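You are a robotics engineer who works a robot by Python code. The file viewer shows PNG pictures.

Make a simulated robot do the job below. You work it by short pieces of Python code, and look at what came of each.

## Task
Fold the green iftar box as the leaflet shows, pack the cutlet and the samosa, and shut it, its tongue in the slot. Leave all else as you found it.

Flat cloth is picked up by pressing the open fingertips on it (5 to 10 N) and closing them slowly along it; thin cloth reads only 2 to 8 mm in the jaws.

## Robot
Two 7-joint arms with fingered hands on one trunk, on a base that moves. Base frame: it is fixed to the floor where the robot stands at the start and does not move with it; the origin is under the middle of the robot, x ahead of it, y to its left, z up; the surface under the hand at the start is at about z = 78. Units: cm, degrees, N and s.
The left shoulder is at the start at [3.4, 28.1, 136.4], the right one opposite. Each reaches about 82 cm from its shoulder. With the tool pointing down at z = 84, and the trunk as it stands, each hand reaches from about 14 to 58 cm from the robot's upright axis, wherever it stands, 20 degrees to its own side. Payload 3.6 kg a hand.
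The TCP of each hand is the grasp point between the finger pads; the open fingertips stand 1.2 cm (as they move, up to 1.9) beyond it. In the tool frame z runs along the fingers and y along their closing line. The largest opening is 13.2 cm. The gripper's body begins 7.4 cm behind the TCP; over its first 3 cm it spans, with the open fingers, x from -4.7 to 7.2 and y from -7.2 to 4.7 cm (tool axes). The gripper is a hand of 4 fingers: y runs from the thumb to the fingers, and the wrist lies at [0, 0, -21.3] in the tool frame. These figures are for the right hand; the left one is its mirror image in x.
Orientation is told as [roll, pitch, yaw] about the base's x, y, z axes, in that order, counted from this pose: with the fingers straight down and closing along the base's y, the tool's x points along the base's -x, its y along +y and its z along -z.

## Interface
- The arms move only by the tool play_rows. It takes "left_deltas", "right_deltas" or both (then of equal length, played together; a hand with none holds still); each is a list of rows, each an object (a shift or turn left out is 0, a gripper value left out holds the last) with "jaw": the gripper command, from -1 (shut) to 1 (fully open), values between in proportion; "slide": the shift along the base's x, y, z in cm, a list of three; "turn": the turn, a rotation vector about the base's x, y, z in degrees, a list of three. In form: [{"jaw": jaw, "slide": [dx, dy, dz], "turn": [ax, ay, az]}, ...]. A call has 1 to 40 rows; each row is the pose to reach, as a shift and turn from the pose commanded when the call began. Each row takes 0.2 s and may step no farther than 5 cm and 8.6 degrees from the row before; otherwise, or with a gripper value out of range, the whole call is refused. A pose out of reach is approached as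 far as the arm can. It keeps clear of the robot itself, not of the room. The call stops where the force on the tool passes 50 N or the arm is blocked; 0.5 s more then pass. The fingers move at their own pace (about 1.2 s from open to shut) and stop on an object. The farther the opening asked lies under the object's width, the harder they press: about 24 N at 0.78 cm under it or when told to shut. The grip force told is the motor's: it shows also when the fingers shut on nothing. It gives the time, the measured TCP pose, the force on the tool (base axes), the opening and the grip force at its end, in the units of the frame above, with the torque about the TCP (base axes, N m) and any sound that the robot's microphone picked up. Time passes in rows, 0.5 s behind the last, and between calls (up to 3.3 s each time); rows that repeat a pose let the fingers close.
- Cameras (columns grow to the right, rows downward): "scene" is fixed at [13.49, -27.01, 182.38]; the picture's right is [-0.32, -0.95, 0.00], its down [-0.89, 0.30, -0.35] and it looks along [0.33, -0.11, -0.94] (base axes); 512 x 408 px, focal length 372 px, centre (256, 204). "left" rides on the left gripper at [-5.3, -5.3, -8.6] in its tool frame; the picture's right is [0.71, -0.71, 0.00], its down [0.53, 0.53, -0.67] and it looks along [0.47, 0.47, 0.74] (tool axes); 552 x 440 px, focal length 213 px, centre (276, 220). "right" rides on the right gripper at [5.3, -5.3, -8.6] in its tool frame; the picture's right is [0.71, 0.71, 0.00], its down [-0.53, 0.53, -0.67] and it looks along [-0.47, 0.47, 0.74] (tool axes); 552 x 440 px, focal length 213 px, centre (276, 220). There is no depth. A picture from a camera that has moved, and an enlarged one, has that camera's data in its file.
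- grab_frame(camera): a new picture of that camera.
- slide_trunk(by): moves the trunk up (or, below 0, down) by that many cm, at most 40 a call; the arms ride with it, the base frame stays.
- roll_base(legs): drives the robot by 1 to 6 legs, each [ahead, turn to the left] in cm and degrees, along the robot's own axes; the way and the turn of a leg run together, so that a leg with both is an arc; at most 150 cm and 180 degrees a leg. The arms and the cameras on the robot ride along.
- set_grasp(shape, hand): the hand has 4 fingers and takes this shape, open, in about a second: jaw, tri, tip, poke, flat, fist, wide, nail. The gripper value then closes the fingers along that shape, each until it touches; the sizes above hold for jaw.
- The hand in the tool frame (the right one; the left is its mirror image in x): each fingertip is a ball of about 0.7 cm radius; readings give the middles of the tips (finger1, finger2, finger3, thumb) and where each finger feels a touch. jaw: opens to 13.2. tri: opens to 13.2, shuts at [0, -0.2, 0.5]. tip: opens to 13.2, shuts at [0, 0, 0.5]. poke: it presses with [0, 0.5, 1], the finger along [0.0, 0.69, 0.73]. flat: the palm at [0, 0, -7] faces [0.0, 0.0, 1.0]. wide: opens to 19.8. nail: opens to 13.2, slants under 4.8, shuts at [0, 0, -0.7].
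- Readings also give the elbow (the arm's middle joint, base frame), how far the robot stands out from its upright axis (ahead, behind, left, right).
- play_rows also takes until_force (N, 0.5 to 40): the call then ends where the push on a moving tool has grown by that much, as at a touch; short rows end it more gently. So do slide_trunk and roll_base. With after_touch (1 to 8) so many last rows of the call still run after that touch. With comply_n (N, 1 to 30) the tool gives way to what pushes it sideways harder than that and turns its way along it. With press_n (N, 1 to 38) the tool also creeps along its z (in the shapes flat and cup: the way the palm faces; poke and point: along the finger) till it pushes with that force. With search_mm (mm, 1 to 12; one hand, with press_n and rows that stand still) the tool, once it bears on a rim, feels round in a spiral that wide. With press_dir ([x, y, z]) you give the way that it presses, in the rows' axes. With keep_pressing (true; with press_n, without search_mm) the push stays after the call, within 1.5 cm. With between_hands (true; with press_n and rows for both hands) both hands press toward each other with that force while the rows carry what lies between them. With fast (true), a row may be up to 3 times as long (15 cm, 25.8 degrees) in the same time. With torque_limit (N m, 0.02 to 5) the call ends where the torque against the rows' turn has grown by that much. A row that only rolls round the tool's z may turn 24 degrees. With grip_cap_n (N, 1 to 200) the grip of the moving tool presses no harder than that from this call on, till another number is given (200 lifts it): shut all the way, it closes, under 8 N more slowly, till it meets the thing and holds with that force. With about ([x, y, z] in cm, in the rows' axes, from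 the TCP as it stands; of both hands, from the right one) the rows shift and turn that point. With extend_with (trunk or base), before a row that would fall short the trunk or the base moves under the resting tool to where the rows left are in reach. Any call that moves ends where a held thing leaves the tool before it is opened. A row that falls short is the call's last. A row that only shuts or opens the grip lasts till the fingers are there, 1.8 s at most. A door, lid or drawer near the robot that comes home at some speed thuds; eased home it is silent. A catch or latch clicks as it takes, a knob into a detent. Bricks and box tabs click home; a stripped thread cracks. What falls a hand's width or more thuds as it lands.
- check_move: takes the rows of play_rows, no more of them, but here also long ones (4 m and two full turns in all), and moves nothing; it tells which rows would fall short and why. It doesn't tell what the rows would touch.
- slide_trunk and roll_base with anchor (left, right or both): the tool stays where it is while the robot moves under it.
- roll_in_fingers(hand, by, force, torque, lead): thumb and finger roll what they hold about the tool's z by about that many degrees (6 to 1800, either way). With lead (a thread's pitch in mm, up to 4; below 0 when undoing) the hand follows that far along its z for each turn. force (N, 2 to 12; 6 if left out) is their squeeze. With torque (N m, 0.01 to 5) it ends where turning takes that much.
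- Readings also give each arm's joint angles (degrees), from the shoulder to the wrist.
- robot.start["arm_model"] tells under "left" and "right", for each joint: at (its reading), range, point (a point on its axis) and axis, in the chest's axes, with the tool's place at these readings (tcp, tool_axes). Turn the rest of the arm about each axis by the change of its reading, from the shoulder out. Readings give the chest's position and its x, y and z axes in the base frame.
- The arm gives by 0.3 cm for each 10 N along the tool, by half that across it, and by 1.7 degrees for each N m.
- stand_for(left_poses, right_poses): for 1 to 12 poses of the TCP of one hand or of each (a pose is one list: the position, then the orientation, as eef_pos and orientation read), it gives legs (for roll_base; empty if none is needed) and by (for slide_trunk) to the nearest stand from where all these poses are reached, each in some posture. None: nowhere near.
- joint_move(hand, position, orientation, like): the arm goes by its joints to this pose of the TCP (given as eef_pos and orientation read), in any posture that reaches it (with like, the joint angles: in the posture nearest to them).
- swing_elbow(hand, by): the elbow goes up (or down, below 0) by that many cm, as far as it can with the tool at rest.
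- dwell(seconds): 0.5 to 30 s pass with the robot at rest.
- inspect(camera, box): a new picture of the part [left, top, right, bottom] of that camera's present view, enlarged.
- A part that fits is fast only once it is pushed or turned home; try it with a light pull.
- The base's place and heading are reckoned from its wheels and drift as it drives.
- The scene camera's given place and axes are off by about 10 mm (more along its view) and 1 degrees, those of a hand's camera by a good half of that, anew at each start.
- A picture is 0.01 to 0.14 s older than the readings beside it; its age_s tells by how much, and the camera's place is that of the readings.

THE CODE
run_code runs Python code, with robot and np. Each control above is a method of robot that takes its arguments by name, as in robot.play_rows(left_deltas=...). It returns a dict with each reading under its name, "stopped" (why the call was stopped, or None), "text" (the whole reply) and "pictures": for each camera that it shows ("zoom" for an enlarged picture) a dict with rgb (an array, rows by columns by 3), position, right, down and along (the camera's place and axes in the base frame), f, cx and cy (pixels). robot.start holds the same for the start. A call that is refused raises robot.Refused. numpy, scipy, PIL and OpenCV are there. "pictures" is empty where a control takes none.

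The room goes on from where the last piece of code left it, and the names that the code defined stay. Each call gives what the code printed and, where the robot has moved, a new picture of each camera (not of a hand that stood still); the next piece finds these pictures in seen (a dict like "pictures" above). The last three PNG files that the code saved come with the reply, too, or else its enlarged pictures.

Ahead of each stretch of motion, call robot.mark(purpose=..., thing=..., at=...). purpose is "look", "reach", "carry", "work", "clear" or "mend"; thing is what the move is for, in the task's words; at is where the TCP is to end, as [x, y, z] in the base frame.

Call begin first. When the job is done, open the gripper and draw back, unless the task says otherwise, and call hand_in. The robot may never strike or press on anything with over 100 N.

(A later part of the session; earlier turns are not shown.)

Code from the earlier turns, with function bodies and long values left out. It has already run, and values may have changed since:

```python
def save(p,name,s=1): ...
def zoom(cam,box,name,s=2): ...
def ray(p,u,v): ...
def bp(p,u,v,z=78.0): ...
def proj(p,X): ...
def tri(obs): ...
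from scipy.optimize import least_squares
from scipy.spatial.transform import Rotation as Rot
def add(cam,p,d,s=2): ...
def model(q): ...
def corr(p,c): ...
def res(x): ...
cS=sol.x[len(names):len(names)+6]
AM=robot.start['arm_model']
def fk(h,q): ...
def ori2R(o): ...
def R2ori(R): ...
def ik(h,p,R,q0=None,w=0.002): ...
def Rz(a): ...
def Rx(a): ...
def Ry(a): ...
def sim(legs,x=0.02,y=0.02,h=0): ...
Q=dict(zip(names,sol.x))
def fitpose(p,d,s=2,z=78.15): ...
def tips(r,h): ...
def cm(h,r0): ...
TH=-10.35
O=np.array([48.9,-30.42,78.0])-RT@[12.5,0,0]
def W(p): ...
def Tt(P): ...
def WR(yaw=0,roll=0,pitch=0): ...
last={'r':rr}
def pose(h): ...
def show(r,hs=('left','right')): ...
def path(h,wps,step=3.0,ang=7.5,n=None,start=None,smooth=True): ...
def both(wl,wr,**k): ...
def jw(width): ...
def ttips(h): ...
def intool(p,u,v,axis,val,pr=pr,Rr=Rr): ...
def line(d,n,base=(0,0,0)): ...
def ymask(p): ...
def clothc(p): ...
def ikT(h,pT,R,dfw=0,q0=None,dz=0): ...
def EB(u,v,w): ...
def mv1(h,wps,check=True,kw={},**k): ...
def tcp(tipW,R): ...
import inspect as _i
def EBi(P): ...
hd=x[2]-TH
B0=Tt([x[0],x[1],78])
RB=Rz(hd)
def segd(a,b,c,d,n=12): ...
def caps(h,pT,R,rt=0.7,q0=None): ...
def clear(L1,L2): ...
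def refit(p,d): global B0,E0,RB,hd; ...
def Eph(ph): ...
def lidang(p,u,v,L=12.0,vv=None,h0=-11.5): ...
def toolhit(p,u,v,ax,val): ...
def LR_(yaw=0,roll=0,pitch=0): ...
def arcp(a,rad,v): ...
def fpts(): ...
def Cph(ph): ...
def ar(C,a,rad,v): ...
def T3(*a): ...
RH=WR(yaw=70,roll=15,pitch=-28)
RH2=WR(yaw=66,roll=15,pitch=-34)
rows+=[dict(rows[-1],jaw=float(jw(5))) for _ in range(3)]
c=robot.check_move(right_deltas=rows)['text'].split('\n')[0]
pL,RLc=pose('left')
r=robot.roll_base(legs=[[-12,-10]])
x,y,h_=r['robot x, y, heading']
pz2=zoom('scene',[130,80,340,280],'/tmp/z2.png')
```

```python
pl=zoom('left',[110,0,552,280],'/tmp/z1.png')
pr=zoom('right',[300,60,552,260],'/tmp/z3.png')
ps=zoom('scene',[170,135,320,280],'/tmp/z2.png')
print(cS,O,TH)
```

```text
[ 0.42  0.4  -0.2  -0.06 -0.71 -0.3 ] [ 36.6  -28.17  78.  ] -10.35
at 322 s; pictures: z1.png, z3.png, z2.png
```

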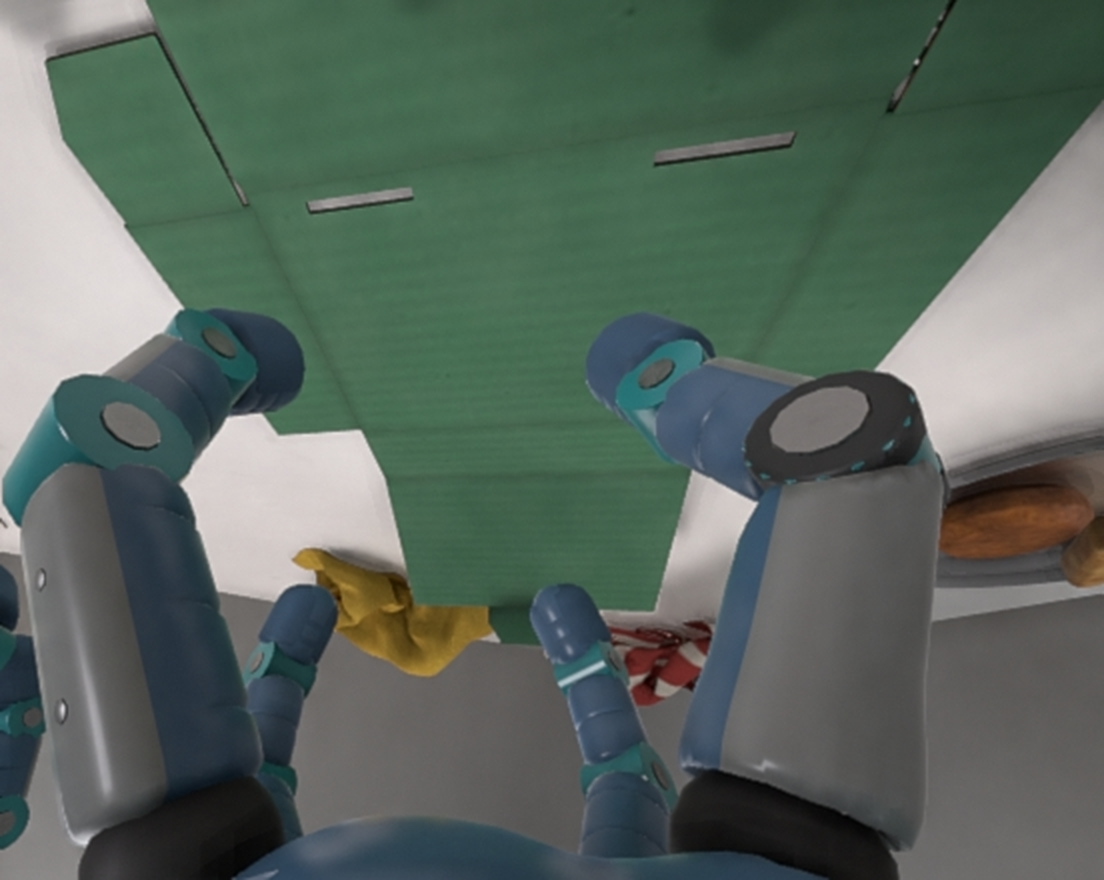

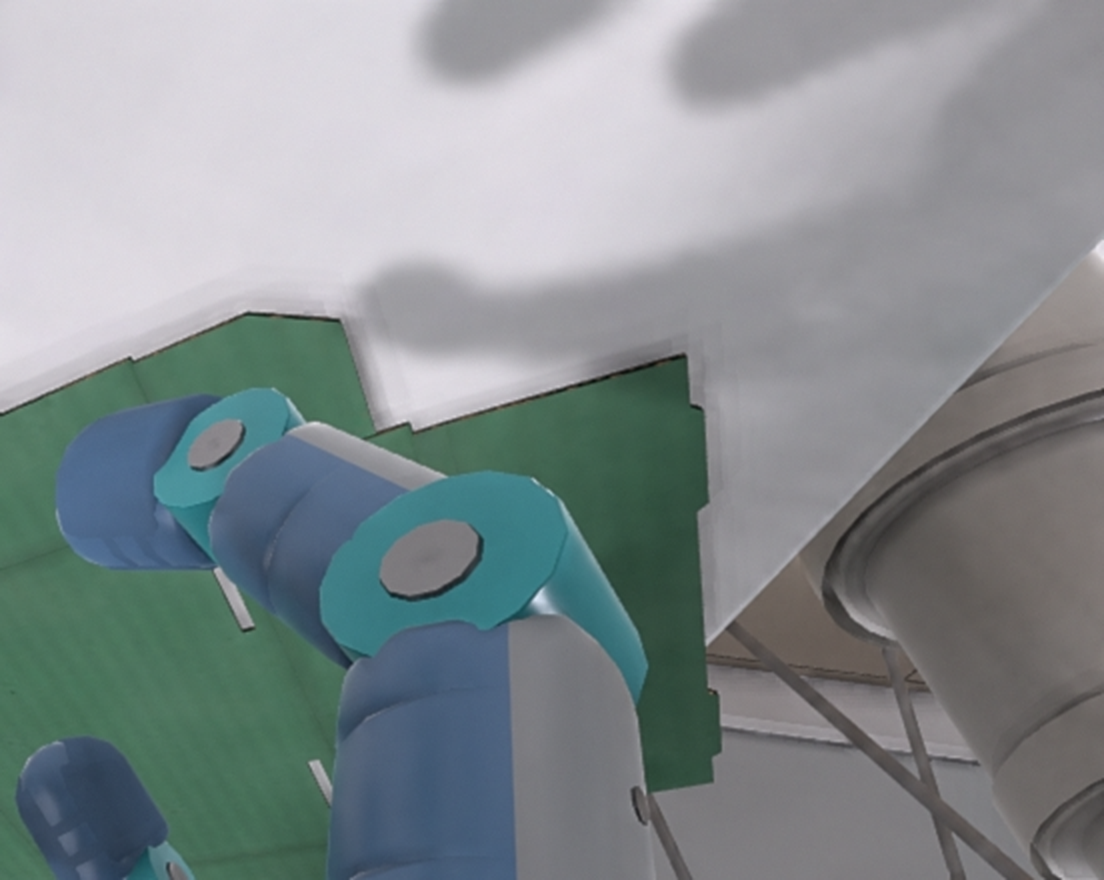

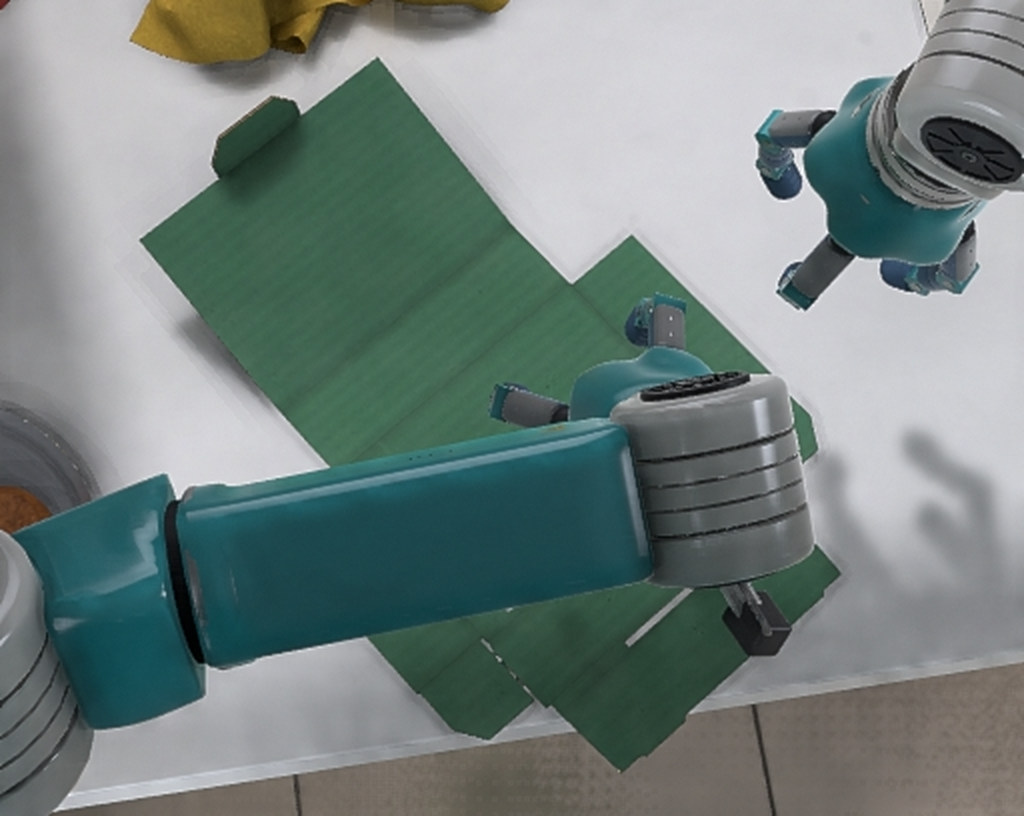

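```python
dS=dict(backR=(572,283),sideR_back=(632,235),innerR=(841,574),innerL=(620,773),sideL_front=(418,692),earL_a=(451,731),earL_b=(489,741),notchL=(481,639),otopL=(546,708))
dL=dict(notchR=(245,205),notchL=(891,110),slotR_bo=(309,213),slotR_bi=(413,198),slotL_bi=(655,166),slotL_bo=(793,145),backR=(361,429),sideR_back=(276,434),sideR_front=(126,226),earR_b=(48,60),earR_c=(156,34),earR_a=(63,137))
dR=dict(sideR_front=(131,357),earR_a=(247,313),earR_b=(340,320),otopR=(411,424),innerR=(686,354),innerL=(713,783),tabR1=(703,408),tabR2=(708,503),tabL2=(718,692),tabL1=(721,752))
for n,p,d in (('scene',corr(ps,cS),dS),('left',pl,dL),('right',pr,dR)):
    x,e=fitpose(p,d); print(n,Tt([x[0],x[1],78]).round(2),round(x[2]-TH,2),round(x[3],3),round(e,2))
print('edge scene',[Tt(bp(corr(ps,cS),u/2,v/2,78)).round(2) for u,v in ((100,792),(420,741),(740,692),(1020,650))],[Tt(bp(corr(ps,cS),u/2,v/2,78)).round(2) for u,v in ((100,804),(420,754),(740,706),(1020,662))])
print('edge right',[Tt(bp(pr,u/2,v/2,78)).round(2) for u,v in ((706,644),(900,440),(1095,246))])
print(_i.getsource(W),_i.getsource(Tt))
```

```text
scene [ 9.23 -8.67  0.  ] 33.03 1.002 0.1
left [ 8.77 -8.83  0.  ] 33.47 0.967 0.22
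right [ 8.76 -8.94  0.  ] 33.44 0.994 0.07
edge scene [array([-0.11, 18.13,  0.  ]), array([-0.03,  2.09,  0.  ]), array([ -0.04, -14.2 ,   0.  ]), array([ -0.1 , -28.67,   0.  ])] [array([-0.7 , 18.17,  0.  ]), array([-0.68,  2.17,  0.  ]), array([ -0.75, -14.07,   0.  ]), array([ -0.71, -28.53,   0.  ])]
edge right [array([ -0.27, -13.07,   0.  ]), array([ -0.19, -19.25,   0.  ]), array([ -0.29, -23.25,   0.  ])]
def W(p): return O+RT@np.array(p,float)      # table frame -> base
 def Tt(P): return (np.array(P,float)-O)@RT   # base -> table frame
at 322 s; pictures: none, as the robot has not moved
```

```python
CAL=[(pl,dL,0),(pr,dR,0),(ps,dS,0)]
P0=W([8.77,-8.9,0]); 
def f(x):
    c=cS+[x[0],x[1],0,0,0,x[2]]; y,e=fitpose(corr(ps,c),dS); return [y[0]-P0[0],y[1]-P0[1],y[2]-TH-33.45]
o=least_squares(f,[0,0,0],diff_step=1e-2,x_scale=1,method='lm') 
x=np.zeros(3)
for _ in range(3):
    f0=np.array(f(x));J=np.array([(np.array(f(x+0.1*e))-f0)/0.1 for e in np.eye(3)]).T; x=x-np.linalg.solve(J,f0)
cS=cS+[x[0],x[1],0,0,0,x[2]]; print(cS)
refit(ps,dS); sc=corr(ps,cS)
print(lidang(sc,378,57,vv=-8.13),lidang(sc,140,239,vv=8.13),lidang(sc,299,114,vv=-2.8),lidang(sc,221,179,vv=2.8))
print('lidR',T3((sc,378,57),(pl,413,604)),'rootR',T3((sc,299,114),(pl,488,606)),'tipR',T3((sc,272,96),(pl,500,642)),'lidL',T3((sc,140,239),(pl,656,610)))
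print('lid crease',EBi(bp(sc,508/2,227/2,78.15)))
```

```text
[-0.16  0.04 -0.2  -0.06 -0.71  0.12]
origin [ 8.77 -8.9   0.  ] heading 33.4 scale 1.002 err 0.1 E0 [31.97  6.42  0.  ]
(np.float64(2.9), np.float64(20.5)) (np.float64(1.7), np.float64(16.5)) (np.float64(0.3), np.float64(20.0)) (np.float64(3.8), np.float64(16.5))
lidR (array([-0.11, -8.35,  3.76]), array([0.02, 0.02])) rootR (array([ 0.07, -2.89,  3.69]), array([0.04, 0.04])) tipR (array([ 0.64, -1.95,  6.12]), array([0.01, 0.01])) lidL (array([-0.18,  8.19,  3.72]), array([0.12, 0.12]))
lid crease [-11.26  -7.94   0.15]
at 322 s; pictures: none, as the robot has not moved
```

```python
robot.mark(purpose='reach',thing='tongue of the green iftar box',at=[float(x) for x in EB(0.35,0,5.4)])
r=robot.set_grasp(shape='tip',hand='left'); show(r,['left']); print(r['left_fingertips'])
for pit,rl in ((-5,-25),(-10,-20),(-15,-15),(-10,-12),(-15,-22),(-20,-10)):
    R_=LR_(-90,rl,pit); q,e=ikT('left',Tt(EB(0.35,0,5.5)),R_); print(pit,rl,q.round(),round(e,2),[EBi(EB(0.35,0,5.5)+R_@np.array(t)).round(1) for t in (r['left_fingertips'][0],r['left_fingertips'][2])])
print(AM['left']['range'],AM['right']['range'])
```

```text
t 323.0 stopped: None
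  left T [ 10.92 -10.11  10.28] ori [22.4, 14.0, -119.5] F [-0.41  0.03 -1.3 ] w 13.11 g 0.0 q [ 66.  -5. -71.  75.  34. -96.  64.]
[[-9.2, -0.04, -0.56], [0.08, 7.17, 0.6], [9.06, -0.01, -0.53], [0.01, -7.14, 0.63]]
-5 -25 [ 63.   8. -41.  34.  55. -58.  57.] 0.0 [array([-0.1, -8.1,  9.9]), array([0.6, 8.4, 2.2])]
-10 -20 [ 64.   7. -45.  34.  50. -60.  63.] 0.0 [array([-0.3, -8.5,  9.1]), array([0.8, 8.7, 2.9])]
-15 -15 [ 66.   5. -50.  33.  45. -61.  68.] 0.0 [array([-0.4, -8.7,  8.3]), array([0.8, 8.9, 3.7])]
-10 -12 [ 74.  -1. -53.  11.  60. -58.  57.] 0.38 [array([-0.1, -8.9,  7.9]), array([0.6, 9. , 4.2])]
-15 -22 [ 60.  10. -47.  44.  44. -59.  69.] 0.0 [array([-0.7, -8.3,  9.3]), array([1.1, 8.6, 2.7])]
-20 -10 [ 69.   2. -54.  28.  42. -62.  72.] 0.0 [array([-0.4, -9. ,  7.5]), array([0.7, 9. , 4.5])]
[[-66.0, 170.0], [-23.0, 147.0], [-147.0, 147.0], [2.0, 144.0], [-164.0, 164.0], [-115.0, 115.0], [-172.0, 172.0]] [[-66.0, 170.0], [-23.0, 147.0], [-147.0, 147.0], [2.0, 144.0], [-164.0, 164.0], [-115.0, 115.0], [-172.0, 172.0]]
at 323 s; pictures: scene, left
```

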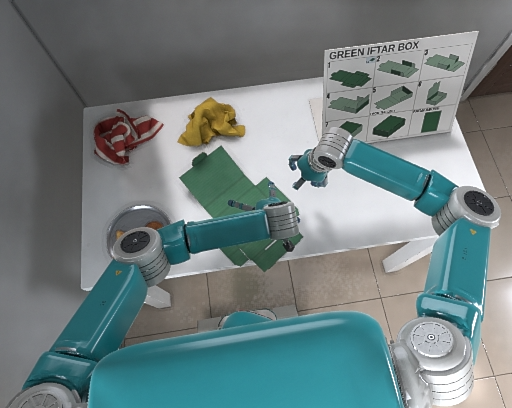

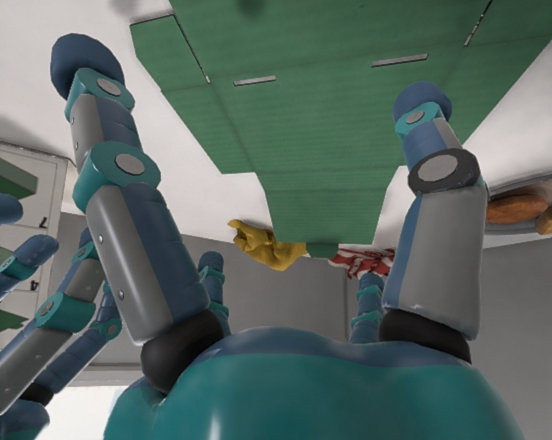

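```python
RK=LR_(-90,-8,-22)
gk=EB(0.1,0,5.55)
ax=RK@np.array([0,0,1.])
pL,RLc=pose('left')
rows=path('left',[(gk-ax*6.5+[0,0,0.5],RK,None),(gk-ax*2.5,RK,None),(gk,RK,None)],step=3.2)
for rw in rows: rw['jaw']=float(jw(3.6))
c=robot.check_move(left_deltas=rows)['text']; print(len(rows),c)
if 'every row' in c:
    r=robot.play_rows(left_deltas=rows); show(r,['left'])
    print([EBi(p).round(2) for p in tips(last['r'],'left')])
    pl=zoom('left',[150,60,420,290],'/tmp/z1.png')
```

```text
10 every row is in reach
left fingertips at the last pose, as now bent (base frame): [[72.1, -36.2, 85.3], [75.6, -25.0, 85.7], [65.9, -19.2, 82.9], [63.3, -30.2, 80.3]]
t 325.5 stopped: None
  left T [31.91  6.38  5.65] ori [22.2, -7.5, -69.9] F [-0.02 -1.02  1.4 ] w 3.69 g 0.1 q [ 67.   0. -49.  30.  32. -66.  74.]
  > left joints allow a turn about the tool's z of: [250.0, -100.0]
[array([-0.84, -9.34,  7.8 ]), array([ 2.25, -0.08,  6.11]), array([0.13, 9.41, 5.19]), array([-2.23, -0.13,  4.27])]
at 326 s; pictures: scene, left, z1.png
```

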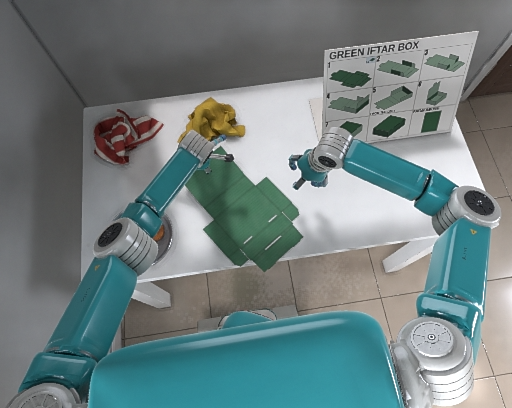

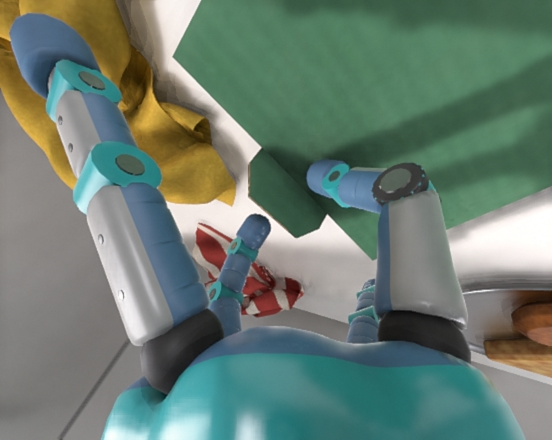

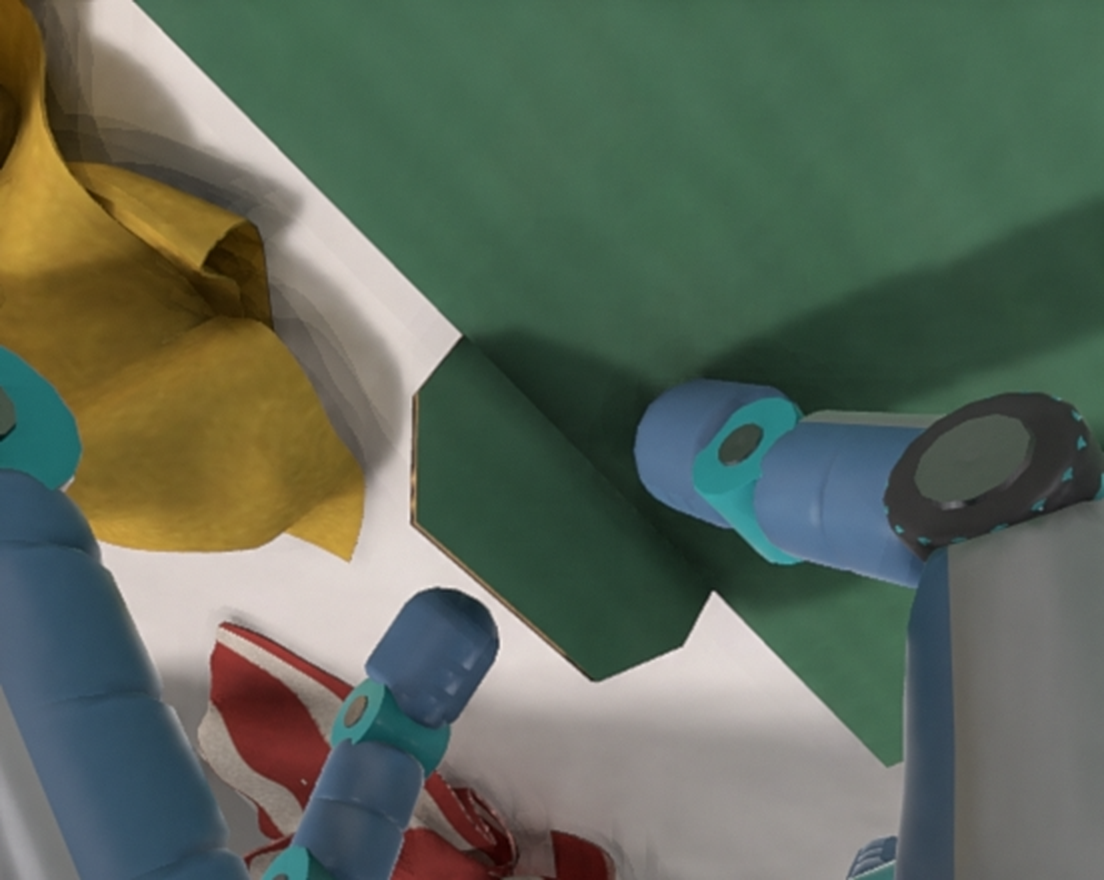

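```python
r=robot.play_rows(left_deltas=[{'jaw':-1.0}],grip_cap_n=14); show(r,['left'])
print([EBi(p).round(2) for p in tips(last['r'],'left')])
pl=zoom('left',[150,60,420,290],'/tmp/z1.png')
ps=zoom('scene',[170,135,320,280],'/tmp/z2.png')
```

```text
t 327.6 stopped: None
  left T [31.89  6.4   5.64] ori [22.2, -7.5, -69.9] F [0.3  0.56 0.9 ] w 0.18 g 13.6 q [ 67.   0. -49.  30.  32. -66.  74.]
  > left_mean force: [-0.26, -0.06, 0.08]
  > left_touch: [-, [0.0, 0.05, 0.36], -, [0.01, -0.17, 0.45]]
  > right_mean force: [0.01, -0.1, -0.11]
  > left joints allow a turn about the tool's z of: [250.0, -100.0]
[array([-0.63, -8.62,  7.01]), array([ 0.48, -0.04,  5.43]), array([0.29, 8.65, 4.71]), array([-0.43, -0.03,  5.05])]
at 328 s; pictures: scene, left, z1.png, z2.png
```

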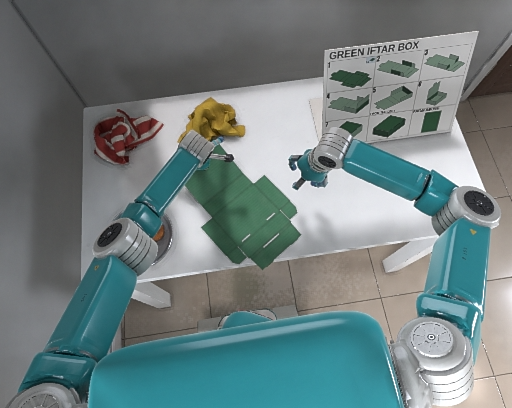

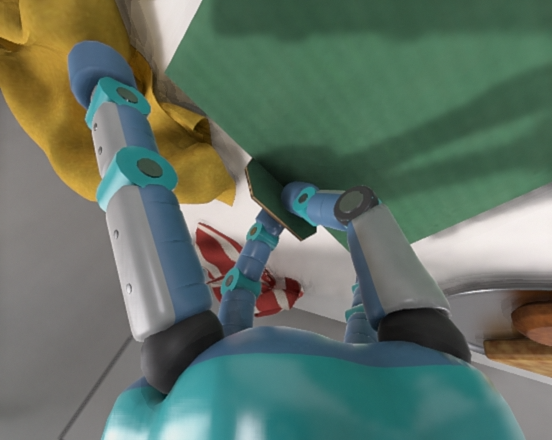

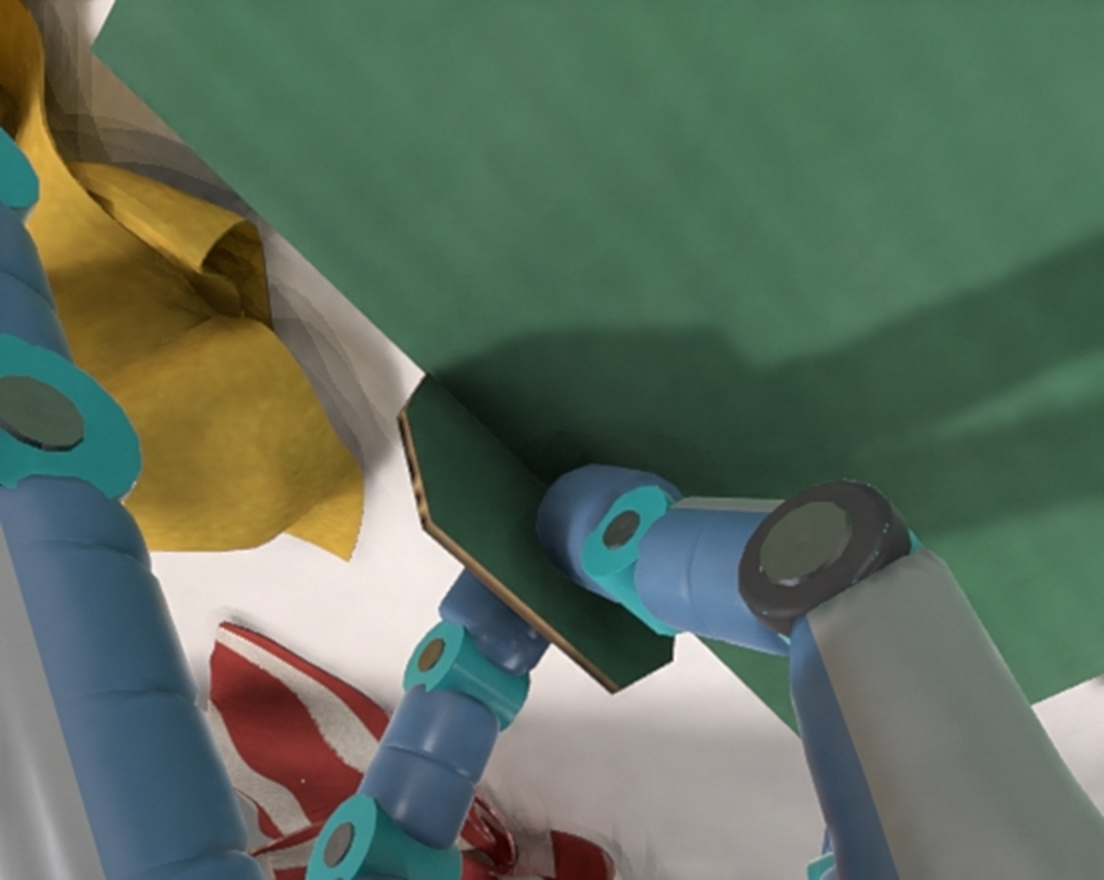

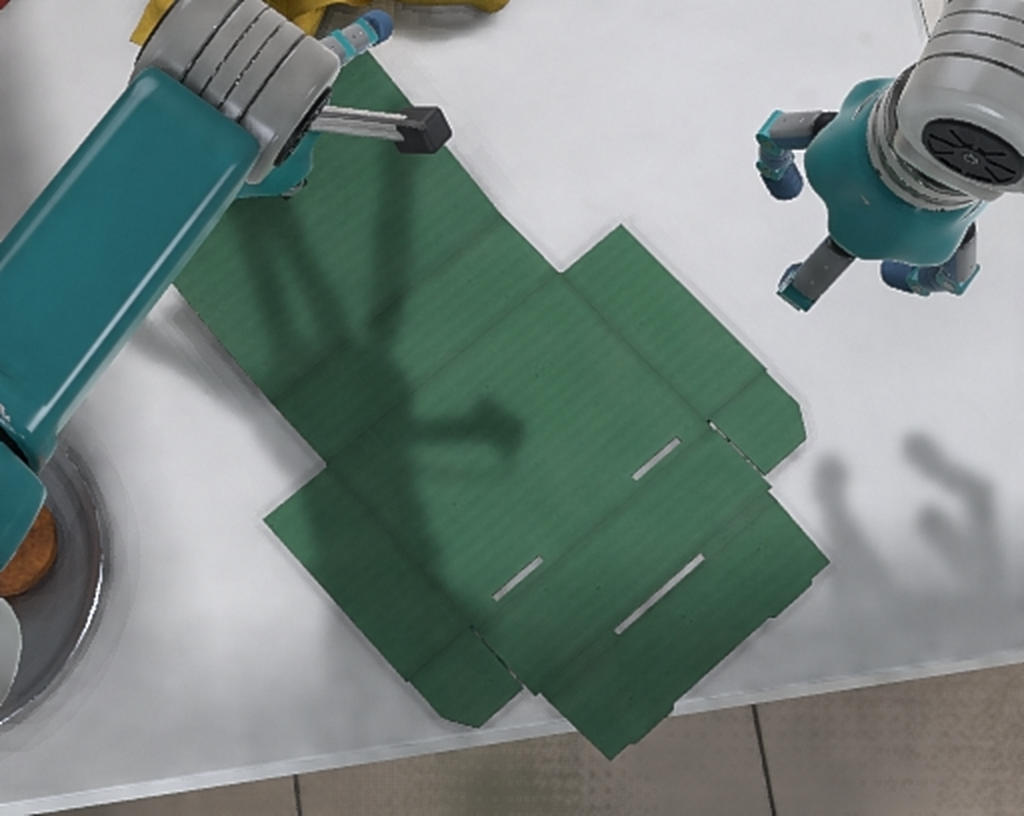

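```python
refit(ps,dict(backR=(561,273),sideR_back=(621,224),backL=(326,465),sideL_back=(263,519),innerR=(830,563),innerL=(610,761),notchR=(709,421),notchL=(472,627),sideR_front=(766,368),sideL_front=(408,682)))
def carry_rows(h,target,thd,step=2.2,ang=4.0,dz=0):
    p,R=pose(h); d=thd-hd; pT=Tt(p); loc=pT-B0
    N=int(np.ceil(max(np.linalg.norm(np.array(target)-B0[:2])/step,abs(d)/ang,1)))+1
    rows=[]
    for i in range(1,N+1):
        s=i/N; s=0.5*s+0.5*(3*s*s-2*s**3)
        o=B0+s*(np.r_[target,0]-B0); P=W(o+Rz(d*s)@loc+[0,0,dz*s])
        rows.append({'slide':[float(x) for x in P-p],'turn':[0,0,float(d*s)]})
    return rows
rows=carry_rows('left',[-3.2,-1.3],0,ang=2.8)
robot.mark(purpose='carry',thing='green iftar box to the table edge',at=[float(x) for x in pose('left')[0]+rows[-1]['slide']])
c=robot.check_move(left_deltas=rows)['text'].split('\n')[0]; print(len(rows),c)
if 'every row' in c:
    r=robot.play_rows(left_deltas=rows); show(r,['left'])
    ps=zoom('scene',[180,165,330,315],'/tmp/z2.png')
```

```text
origin [ 9.49 -8.46  0.  ] heading 33.7 scale 1.002 err 0.14 E0 [32.63  6.95  0.  ]
14 every row is in reach
t 331.0 stopped: None
  left T [23.71 -1.23  5.47] ori [22.2, -7.4, -103.5] F [0.47 0.19 0.2 ] w 0.14 g 13.5 q [ 57.   8. -56.  64.  37. -71.  58.]
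  > left_touch: [-, [0.01, 0.01, 0.43], -, [0.02, -0.09, 0.47]]
  > left joints allow a turn about the tool's z of: [250.0, -130.0]
at 331 s; pictures: scene, left, z2.png
```

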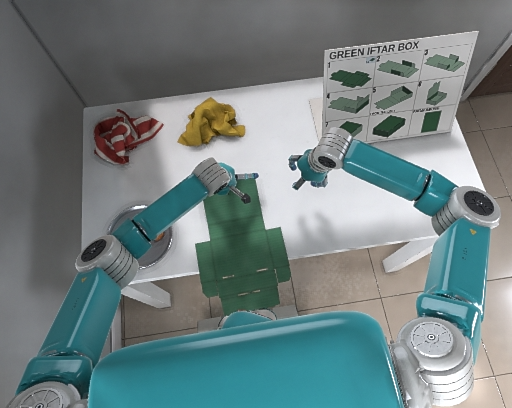

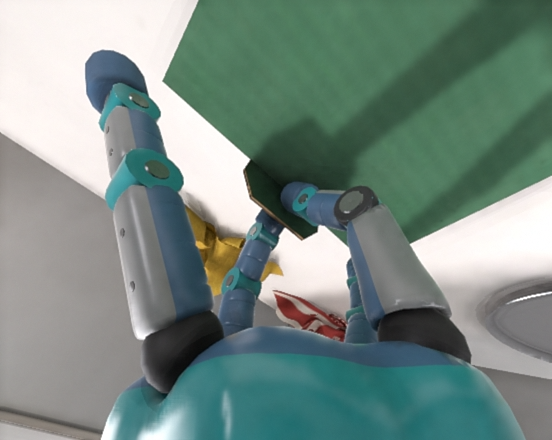

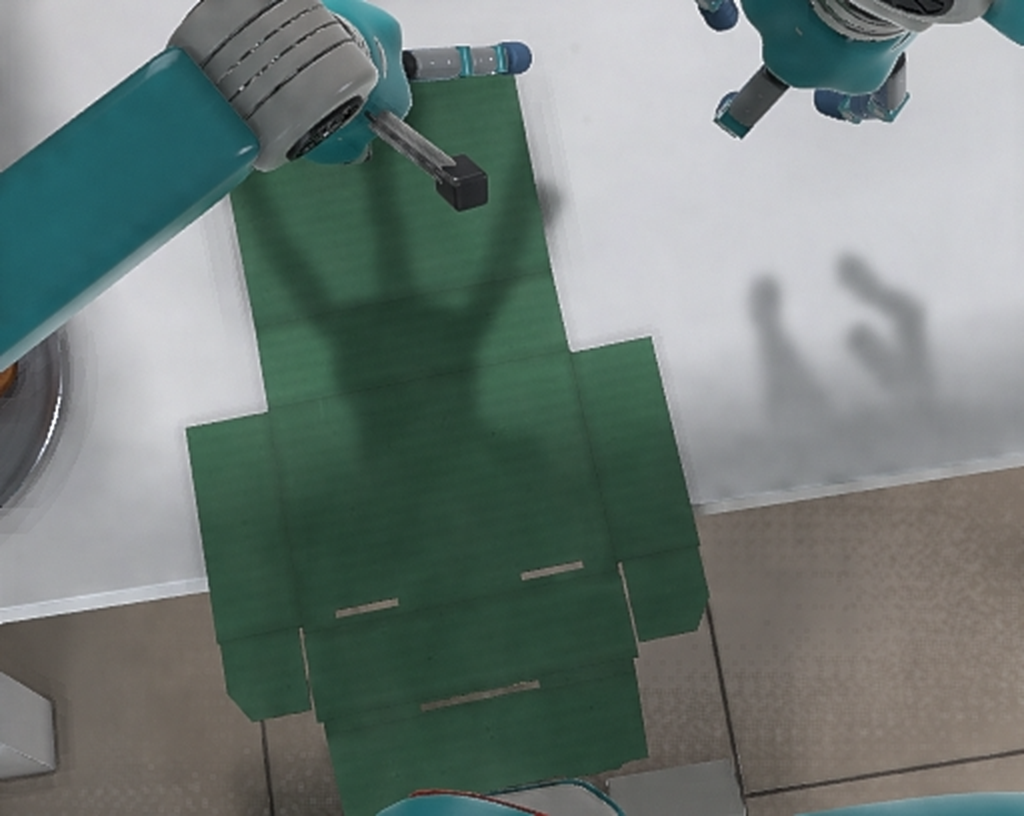

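```python
refit(ps,dict(backR=(569,352),sideR_back=(652,336),backL=(268,411),sideL_back=(186,428),notchR=(620,563),notchL=(301,628),sideR_front=(699,544),sideL_front=(217,643),slotR_bi=(521,574),slotR_bo=(582,562),slotL_bi=(397,599),slotL_bo=(335,611)))
sc=corr(ps,cS)
print([Tt(bp(sc,u/2,v/2,78)).round(2) for u,v in ((100,592),(204,578),(694,505),(1000,457))])
print([(B0+RB@[0,s*12.4,0]).round(2) for s in (1,-1)])
```

```text
origin [-3.45 -2.66  0.  ] heading 3.1 scale 1.0 err 0.13 E0 [24.31 -1.16  0.  ]
[array([-0.54, 15.71,  0.  ]), array([-0.61, 10.35,  0.  ]), array([ -0.55, -15.34,   0.  ]), array([ -0.39, -31.75,   0.  ])]
[array([-4.12,  9.73,  0.  ]), array([ -2.78, -15.04,   0.  ])]
at 331 s; pictures: none, as the robot has not moved
```

```python
rows=carry_rows('left',[-3.55,-0.9],-0.7,ang=1.3)
r=robot.play_rows(left_deltas=rows); show(r,['left'])
pL,RLc=pose('left'); ax=RLc@np.array([0,0,1.])
robot.mark(purpose='reach',thing='base of the green iftar box',at=[float(x) for x in W([9,2,10])])
rows=[{'jaw':float(jw(2.6))}]*2
r=robot.play_rows(left_deltas=rows); show(r,['left'])
RHL=WR(yaw=-160,roll=-20,pitch=0)
pL,RLc=pose('left'); pR,RRc=pose('right')
RS=WR(yaw=0,roll=26,pitch=-5)
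b=both([(pL-ax*4.5,RLc,None),(W([14,1.5,11.5]),WR(yaw=-125,roll=-15,pitch=-10),None),(W([7,2,9.5]),RHL,None)],[(W([-1,-17,9]),RS,None)],step=3.2,ang=8)
c=robot.check_move(**b)['text'].split('\n')[0]; print(len(b['left_deltas']),c)
if 'every row' in c:
    r=robot.play_rows(**b); show(r)
    r=robot.set_grasp(shape='poke',hand='left'); r=robot.set_grasp(shape='poke',hand='right'); show(r)
    ps=zoom('scene',[180,165,330,315],'/tmp/z2.png')
    pr=zoom('right',[150,0,552,320],'/tmp/z1.png')
    pl=zoom('left',[0,0,402,320],'/tmp/z3.png')
```

```text
t 332.0 stopped: None
  left T [23.82 -1.26  5.55] ori [22.4, -7.4, -107.2] F [ 0.08 -1.    0.6 ] w 0.14 g 13.7 q [ 57.   8. -56.  64.  38. -70.  54.]
  > left_touch: [-, [0.01, 0.03, 0.39], -, [0.06, -0.19, 0.39]]
  > left joints allow a turn about the tool's z of: [240.0, -140.0]
t 333.7 stopped: None
  left T [23.82 -1.25  5.54] ori [22.4, -7.4, -107.3] F [ 0.14  0.33 -0.7 ] w 2.84 g 0.1 q [ 57.   8. -56.  64.  38. -70.  54.]
  > left_mean force: [0.22, -0.23, -0.09]
  > right_mean force: [-0.14, 0.17, 0.06]
  > left joints allow a turn about the tool's z of: [240.0, -140.0]
10 every row is in reach
t 336.5 stopped: None
  left T [7.04 1.84 9.7 ] ori [18.8, -6.8, -171.5] F [-0.34  0.75 -0.8 ] w 2.74 g 0.2 q [ 52.  29. -61. 103.  65. -78.   4.]
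  right T [ -1.05 -17.12   9.06] ori [25.8, -5.2, -10.3] F [0.48 0.7  0.  ] w 5.09 g 0.1 q [ 25.  55. -48. 132.  59. -71. -23.]
  > left joints allow a turn about the tool's z of: [180.0, -200.0]
  > right joints allow a turn about the tool's z of: [230.0, -260.0]
t 339.7 stopped: None
  left T [7.07 1.83 9.7 ] ori [18.8, -6.8, -171.4] F [ 0.32  0.47 -0.3 ] w 0.03 g 0.1 q [ 52.  29. -61. 103.  65. -78.   4.]
  right T [ -1.03 -17.12   9.06] ori [25.9, -5.2, -10.2] F [-0.26 -0.25 -0.5 ] w 0.0 g 0.0 q [ 25.  54. -48. 132.  59. -71. -23.]
at 340 s; pictures: scene, right, left, z2.png, z1.png, z3.png
```

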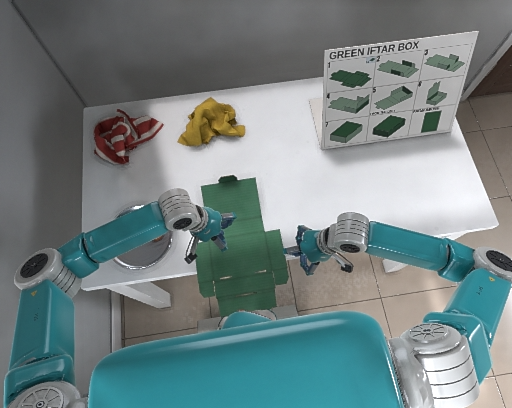

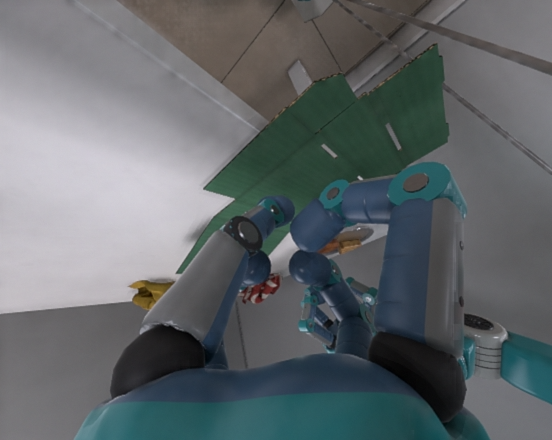

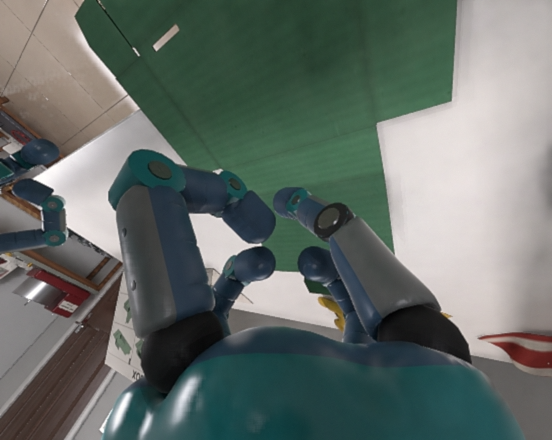

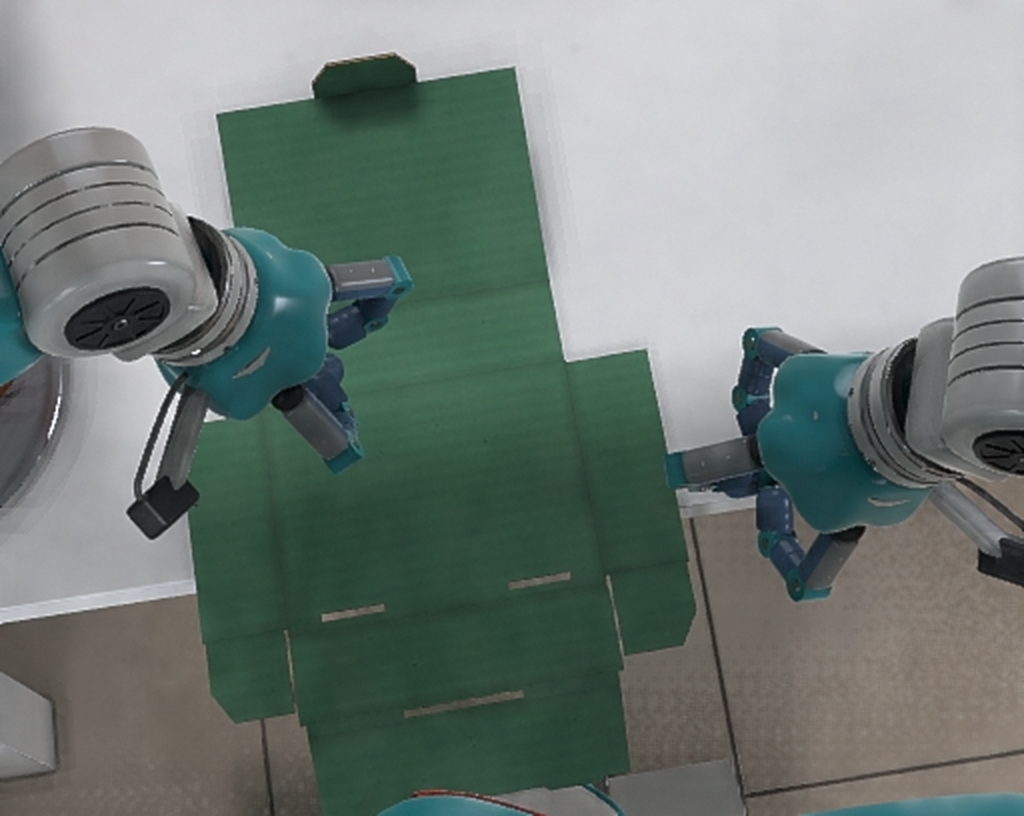

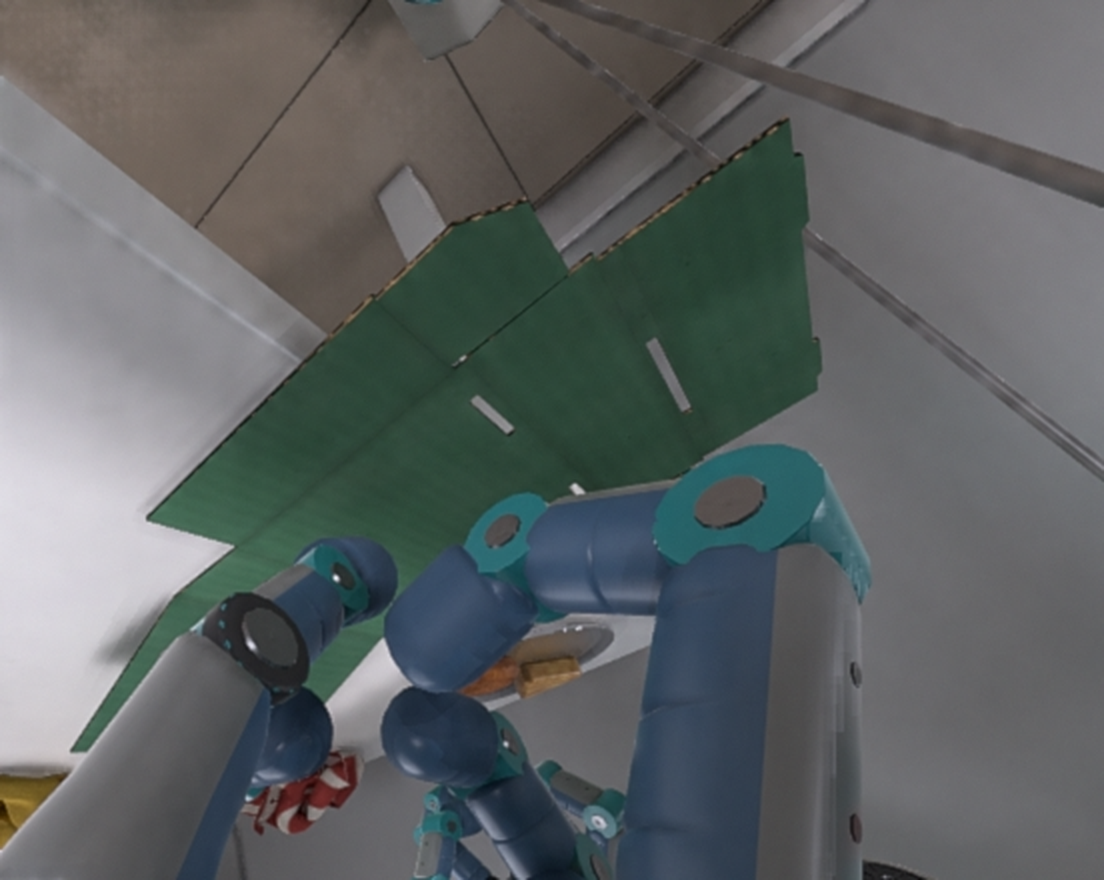

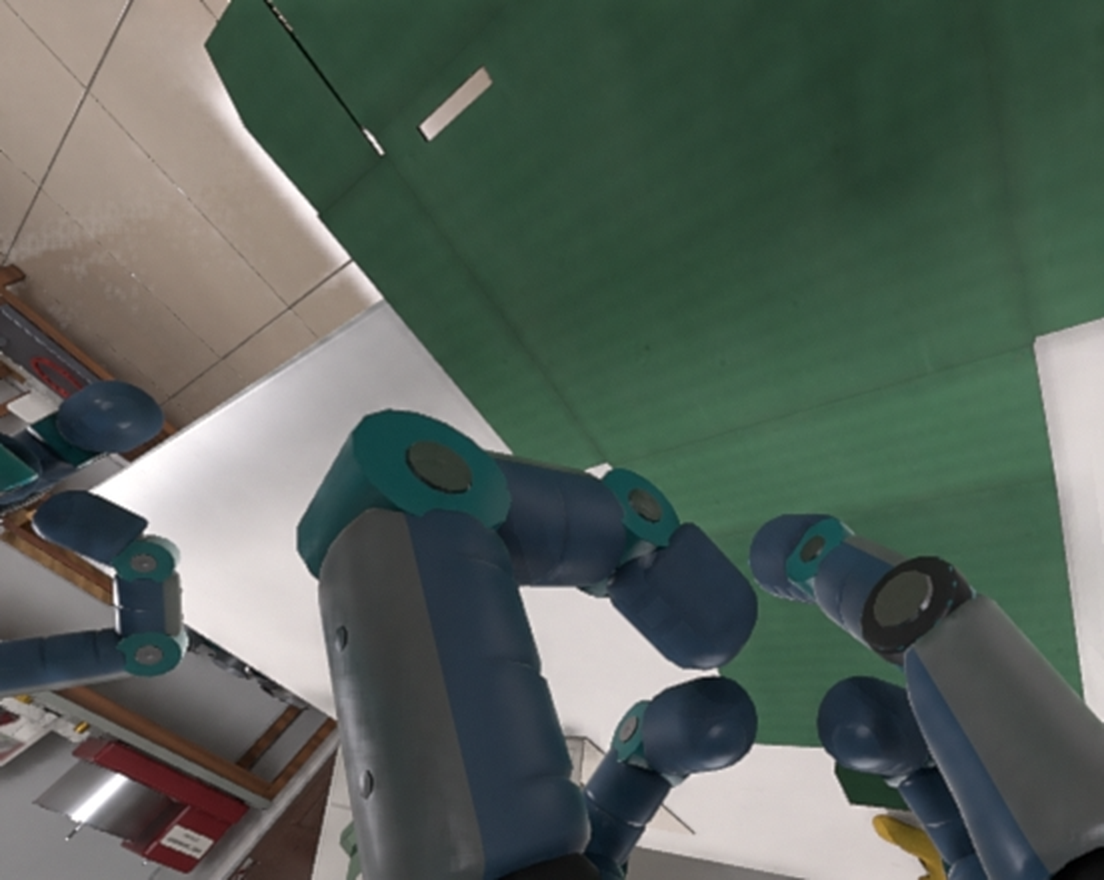

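```python
dS=dict(backR=(565,362),sideR_back=(647,349),notchR=(608,575),notchL=(286,630),sideR_front=(689,559),sideL_front=(203,642),slotR_bi=(510,584),slotR_bo=(569,573),slotL_bi=(383,604),slotL_bo=(321,615))
dR=dict(sideR_back=(148,517),backR=(233,545),sideR_front=(371,295),earR_a=(452,224),earR_b=(528,201),notchR=(453,365),slotR_bo=(471,401),slotR_bi=(508,434))
dL=dict(notchR=(383,154),slotR_bo=(429,141),slotR_bi=(492,83),sideR_front=(318,214),backR=(607,463),backL=(1034,339),earR_a=(243,122),earR_b=(205,45))
for n,p,d in (('scene',corr(ps,cS),dS),('left',pl,dL),('right',pr,dR)):
    x,e=fitpose(p,d); print(n,Tt([x[0],x[1],78]).round(2),round(x[2]-TH,2),round(x[3],3),round(e,2))
CAL=[('left',)+CAL[0],('right',)+CAL[1],('scene',)+CAL[2],('left',pl,dL,1),('right',pr,dR,1),('scene',ps,dS,1)]
def hc(p,c):
    """hand camera correction, given in the camera's own axes"""
    A=np.array([p['right'],p['down'],p['along']],float).T
    q=dict(p); q['position']=np.array(p['position'])+A@np.array(c[:3]); B=A@Rot.from_rotvec(np.radians(c[3:])).as_matrix()
    q['right'],q['down'],q['along']=B.T; return q
def pj(p,X):
    d=np.array(X)-p['position']; z=d@p['along']; return np.array([p['cx']+p['f']*(d@p['right'])/z,p['cy']+p['f']*(d@p['down'])/z]),z
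keys=['W','D','H','ea','eb','ec','sb','si','so','Hi','Ho']
def unpack(x):
    return dict(left=x[:6],right=x[6:12],scene=x[12:18]),[x[18:21],x[21:24]],dict(Q,**dict(zip(keys,x[24:24+len(keys)])))
def res(x):
    C,PP,q=unpack(x); out=[]
    for cam,p,d,k in CAL:
        M=model(dict(q,x=PP[k][0],y=PP[k][1],th=PP[k][2],aR=0,aL=0,aF=0,aI=0,eR=0,eL=0))
        pp=corr(p,C[cam]) if cam=='scene' else hc(p,C[cam])
        for n,(u,v) in d.items():
            uv,z=pj(pp,M[n]); out+=list((uv-[u/2,v/2])*z/pp['f']/(0.08 if cam=='scene' else 0.04))
    out+=list(x[:3]/0.35)+list(x[3:6]/0.35)+list(x[6:9]/0.35)+list(x[9:12]/0.35)+list(x[12:15]/1.0)+list(x[15:18]/0.8)
    out+=[(x[24+i]-Q[k_])/0.3 for i,k_ in enumerate(keys)]
    return np.array(out)
x0=np.r_[np.zeros(12),cS,P0[:2],33.45+TH,W([-3.5,-1.3,0])[:2],TH,[Q[k] for k in keys]]
o=least_squares(res,x0); C,PP,q=unpack(o.x); sd=np.sqrt(np.diag(np.linalg.inv(o.jac.T@o.jac)))
print('rms',np.sqrt(np.mean(o.fun**2)),np.abs(o.fun).max()); print(C); print(sd[:18].round(2)); print([(Tt([*p[:2],78]).round(2),round(p[2]-TH,2)) for p in PP],sd[18:24].round(2)); print({k:round(q[k],2) for k in keys},sd[24:].round(2))
print('edge',[Tt(bp(hc(pr,C['right']),u/2,v/2,78)).round(2) for u,v in ((0,145),(300,360))],[Tt(bp(hc(pl,C['left']),u/2,v/2,78)).round(2) for u,v in ((382,300),(102,488))])
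pR,RR=pose('right')
for y in (0.9,): print('th DIP',toolhit(pr,344,574,0,y),'PIP',toolhit(pr,268,638,0,y),'f1 DIP',toolhit(pr,503,530,1,-y),'PIP',toolhit(pr,728,501,1,-y))
print(last['r']['right_fingertips'],last['r']['left_fingertips'])
```

```text
scene [-3.73 -1.92  0.  ] 1.28 1.001 0.11
left [-3.18 -1.72  0.  ] 1.12 0.969 0.13
right [-3.3  -2.13  0.  ] 1.11 0.988 0.13
rms 0.9929946307034377 3.6523608187827934
{'left': array([-0.46, -0.03, -0.58, -0.64, -0.04,  0.61]), 'right': array([ 0.41, -0.36, -0.13, -0.53, -0.57,  0.26]), 'scene': array([ 0.82, -0.  , -0.9 , -0.01, -0.35, -0.52])}
[0.1  0.05 0.09 0.14 0.18 0.15 0.1  0.08 0.12 0.2  0.16 0.16 0.63 0.72 0.39 0.39 0.35 0.21]
[(array([ 8.75, -9.07,  0.  ]), np.float64(32.93)), (array([-3.51, -2.02,  0.  ]), np.float64(0.57))] [0.06 0.07 0.19 0.08 0.08 0.21]
{'W': np.float64(8.25), 'D': np.float64(11.5), 'H': np.float64(4.27), 'ea': np.float64(2.59), 'eb': np.float64(4.14), 'ec': np.float64(3.11), 'sb': np.float64(0.46), 'si': np.float64(3.26), 'so': np.float64(6.4), 'Hi': np.float64(4.06), 'Ho': np.float64(4.53)} [0.03 0.04 0.02 0.02 0.02 0.03 0.02 0.02 0.03 0.04 0.04]
edge [array([ -0.66, -22.85,   0.  ]), array([ -0.53, -14.56,   0.  ])] [array([ -0.52, -15.01,   0.  ]), array([ -0.36, -55.1 ,   0.  ])]
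th DIP [ 0.9  -0.74 -0.89] PIP [ 0.9  -2.1  -3.37] f1 DIP [ 3.81 -0.9  -2.72] PIP [ 5.77 -0.9  -4.28]
[[1.86, -0.04, -2.64], [0.04, 1.79, -2.64], [-1.82, -0.02, -2.59], [0.0, 0.2, 0.41]] [[-1.97, 0.03, -2.7], [0.0, 1.9, -2.71], [1.86, 0.03, -2.64], [-0.03, 0.03, 0.52]]
at 340 s; pictures: none, as the robot has not moved
```

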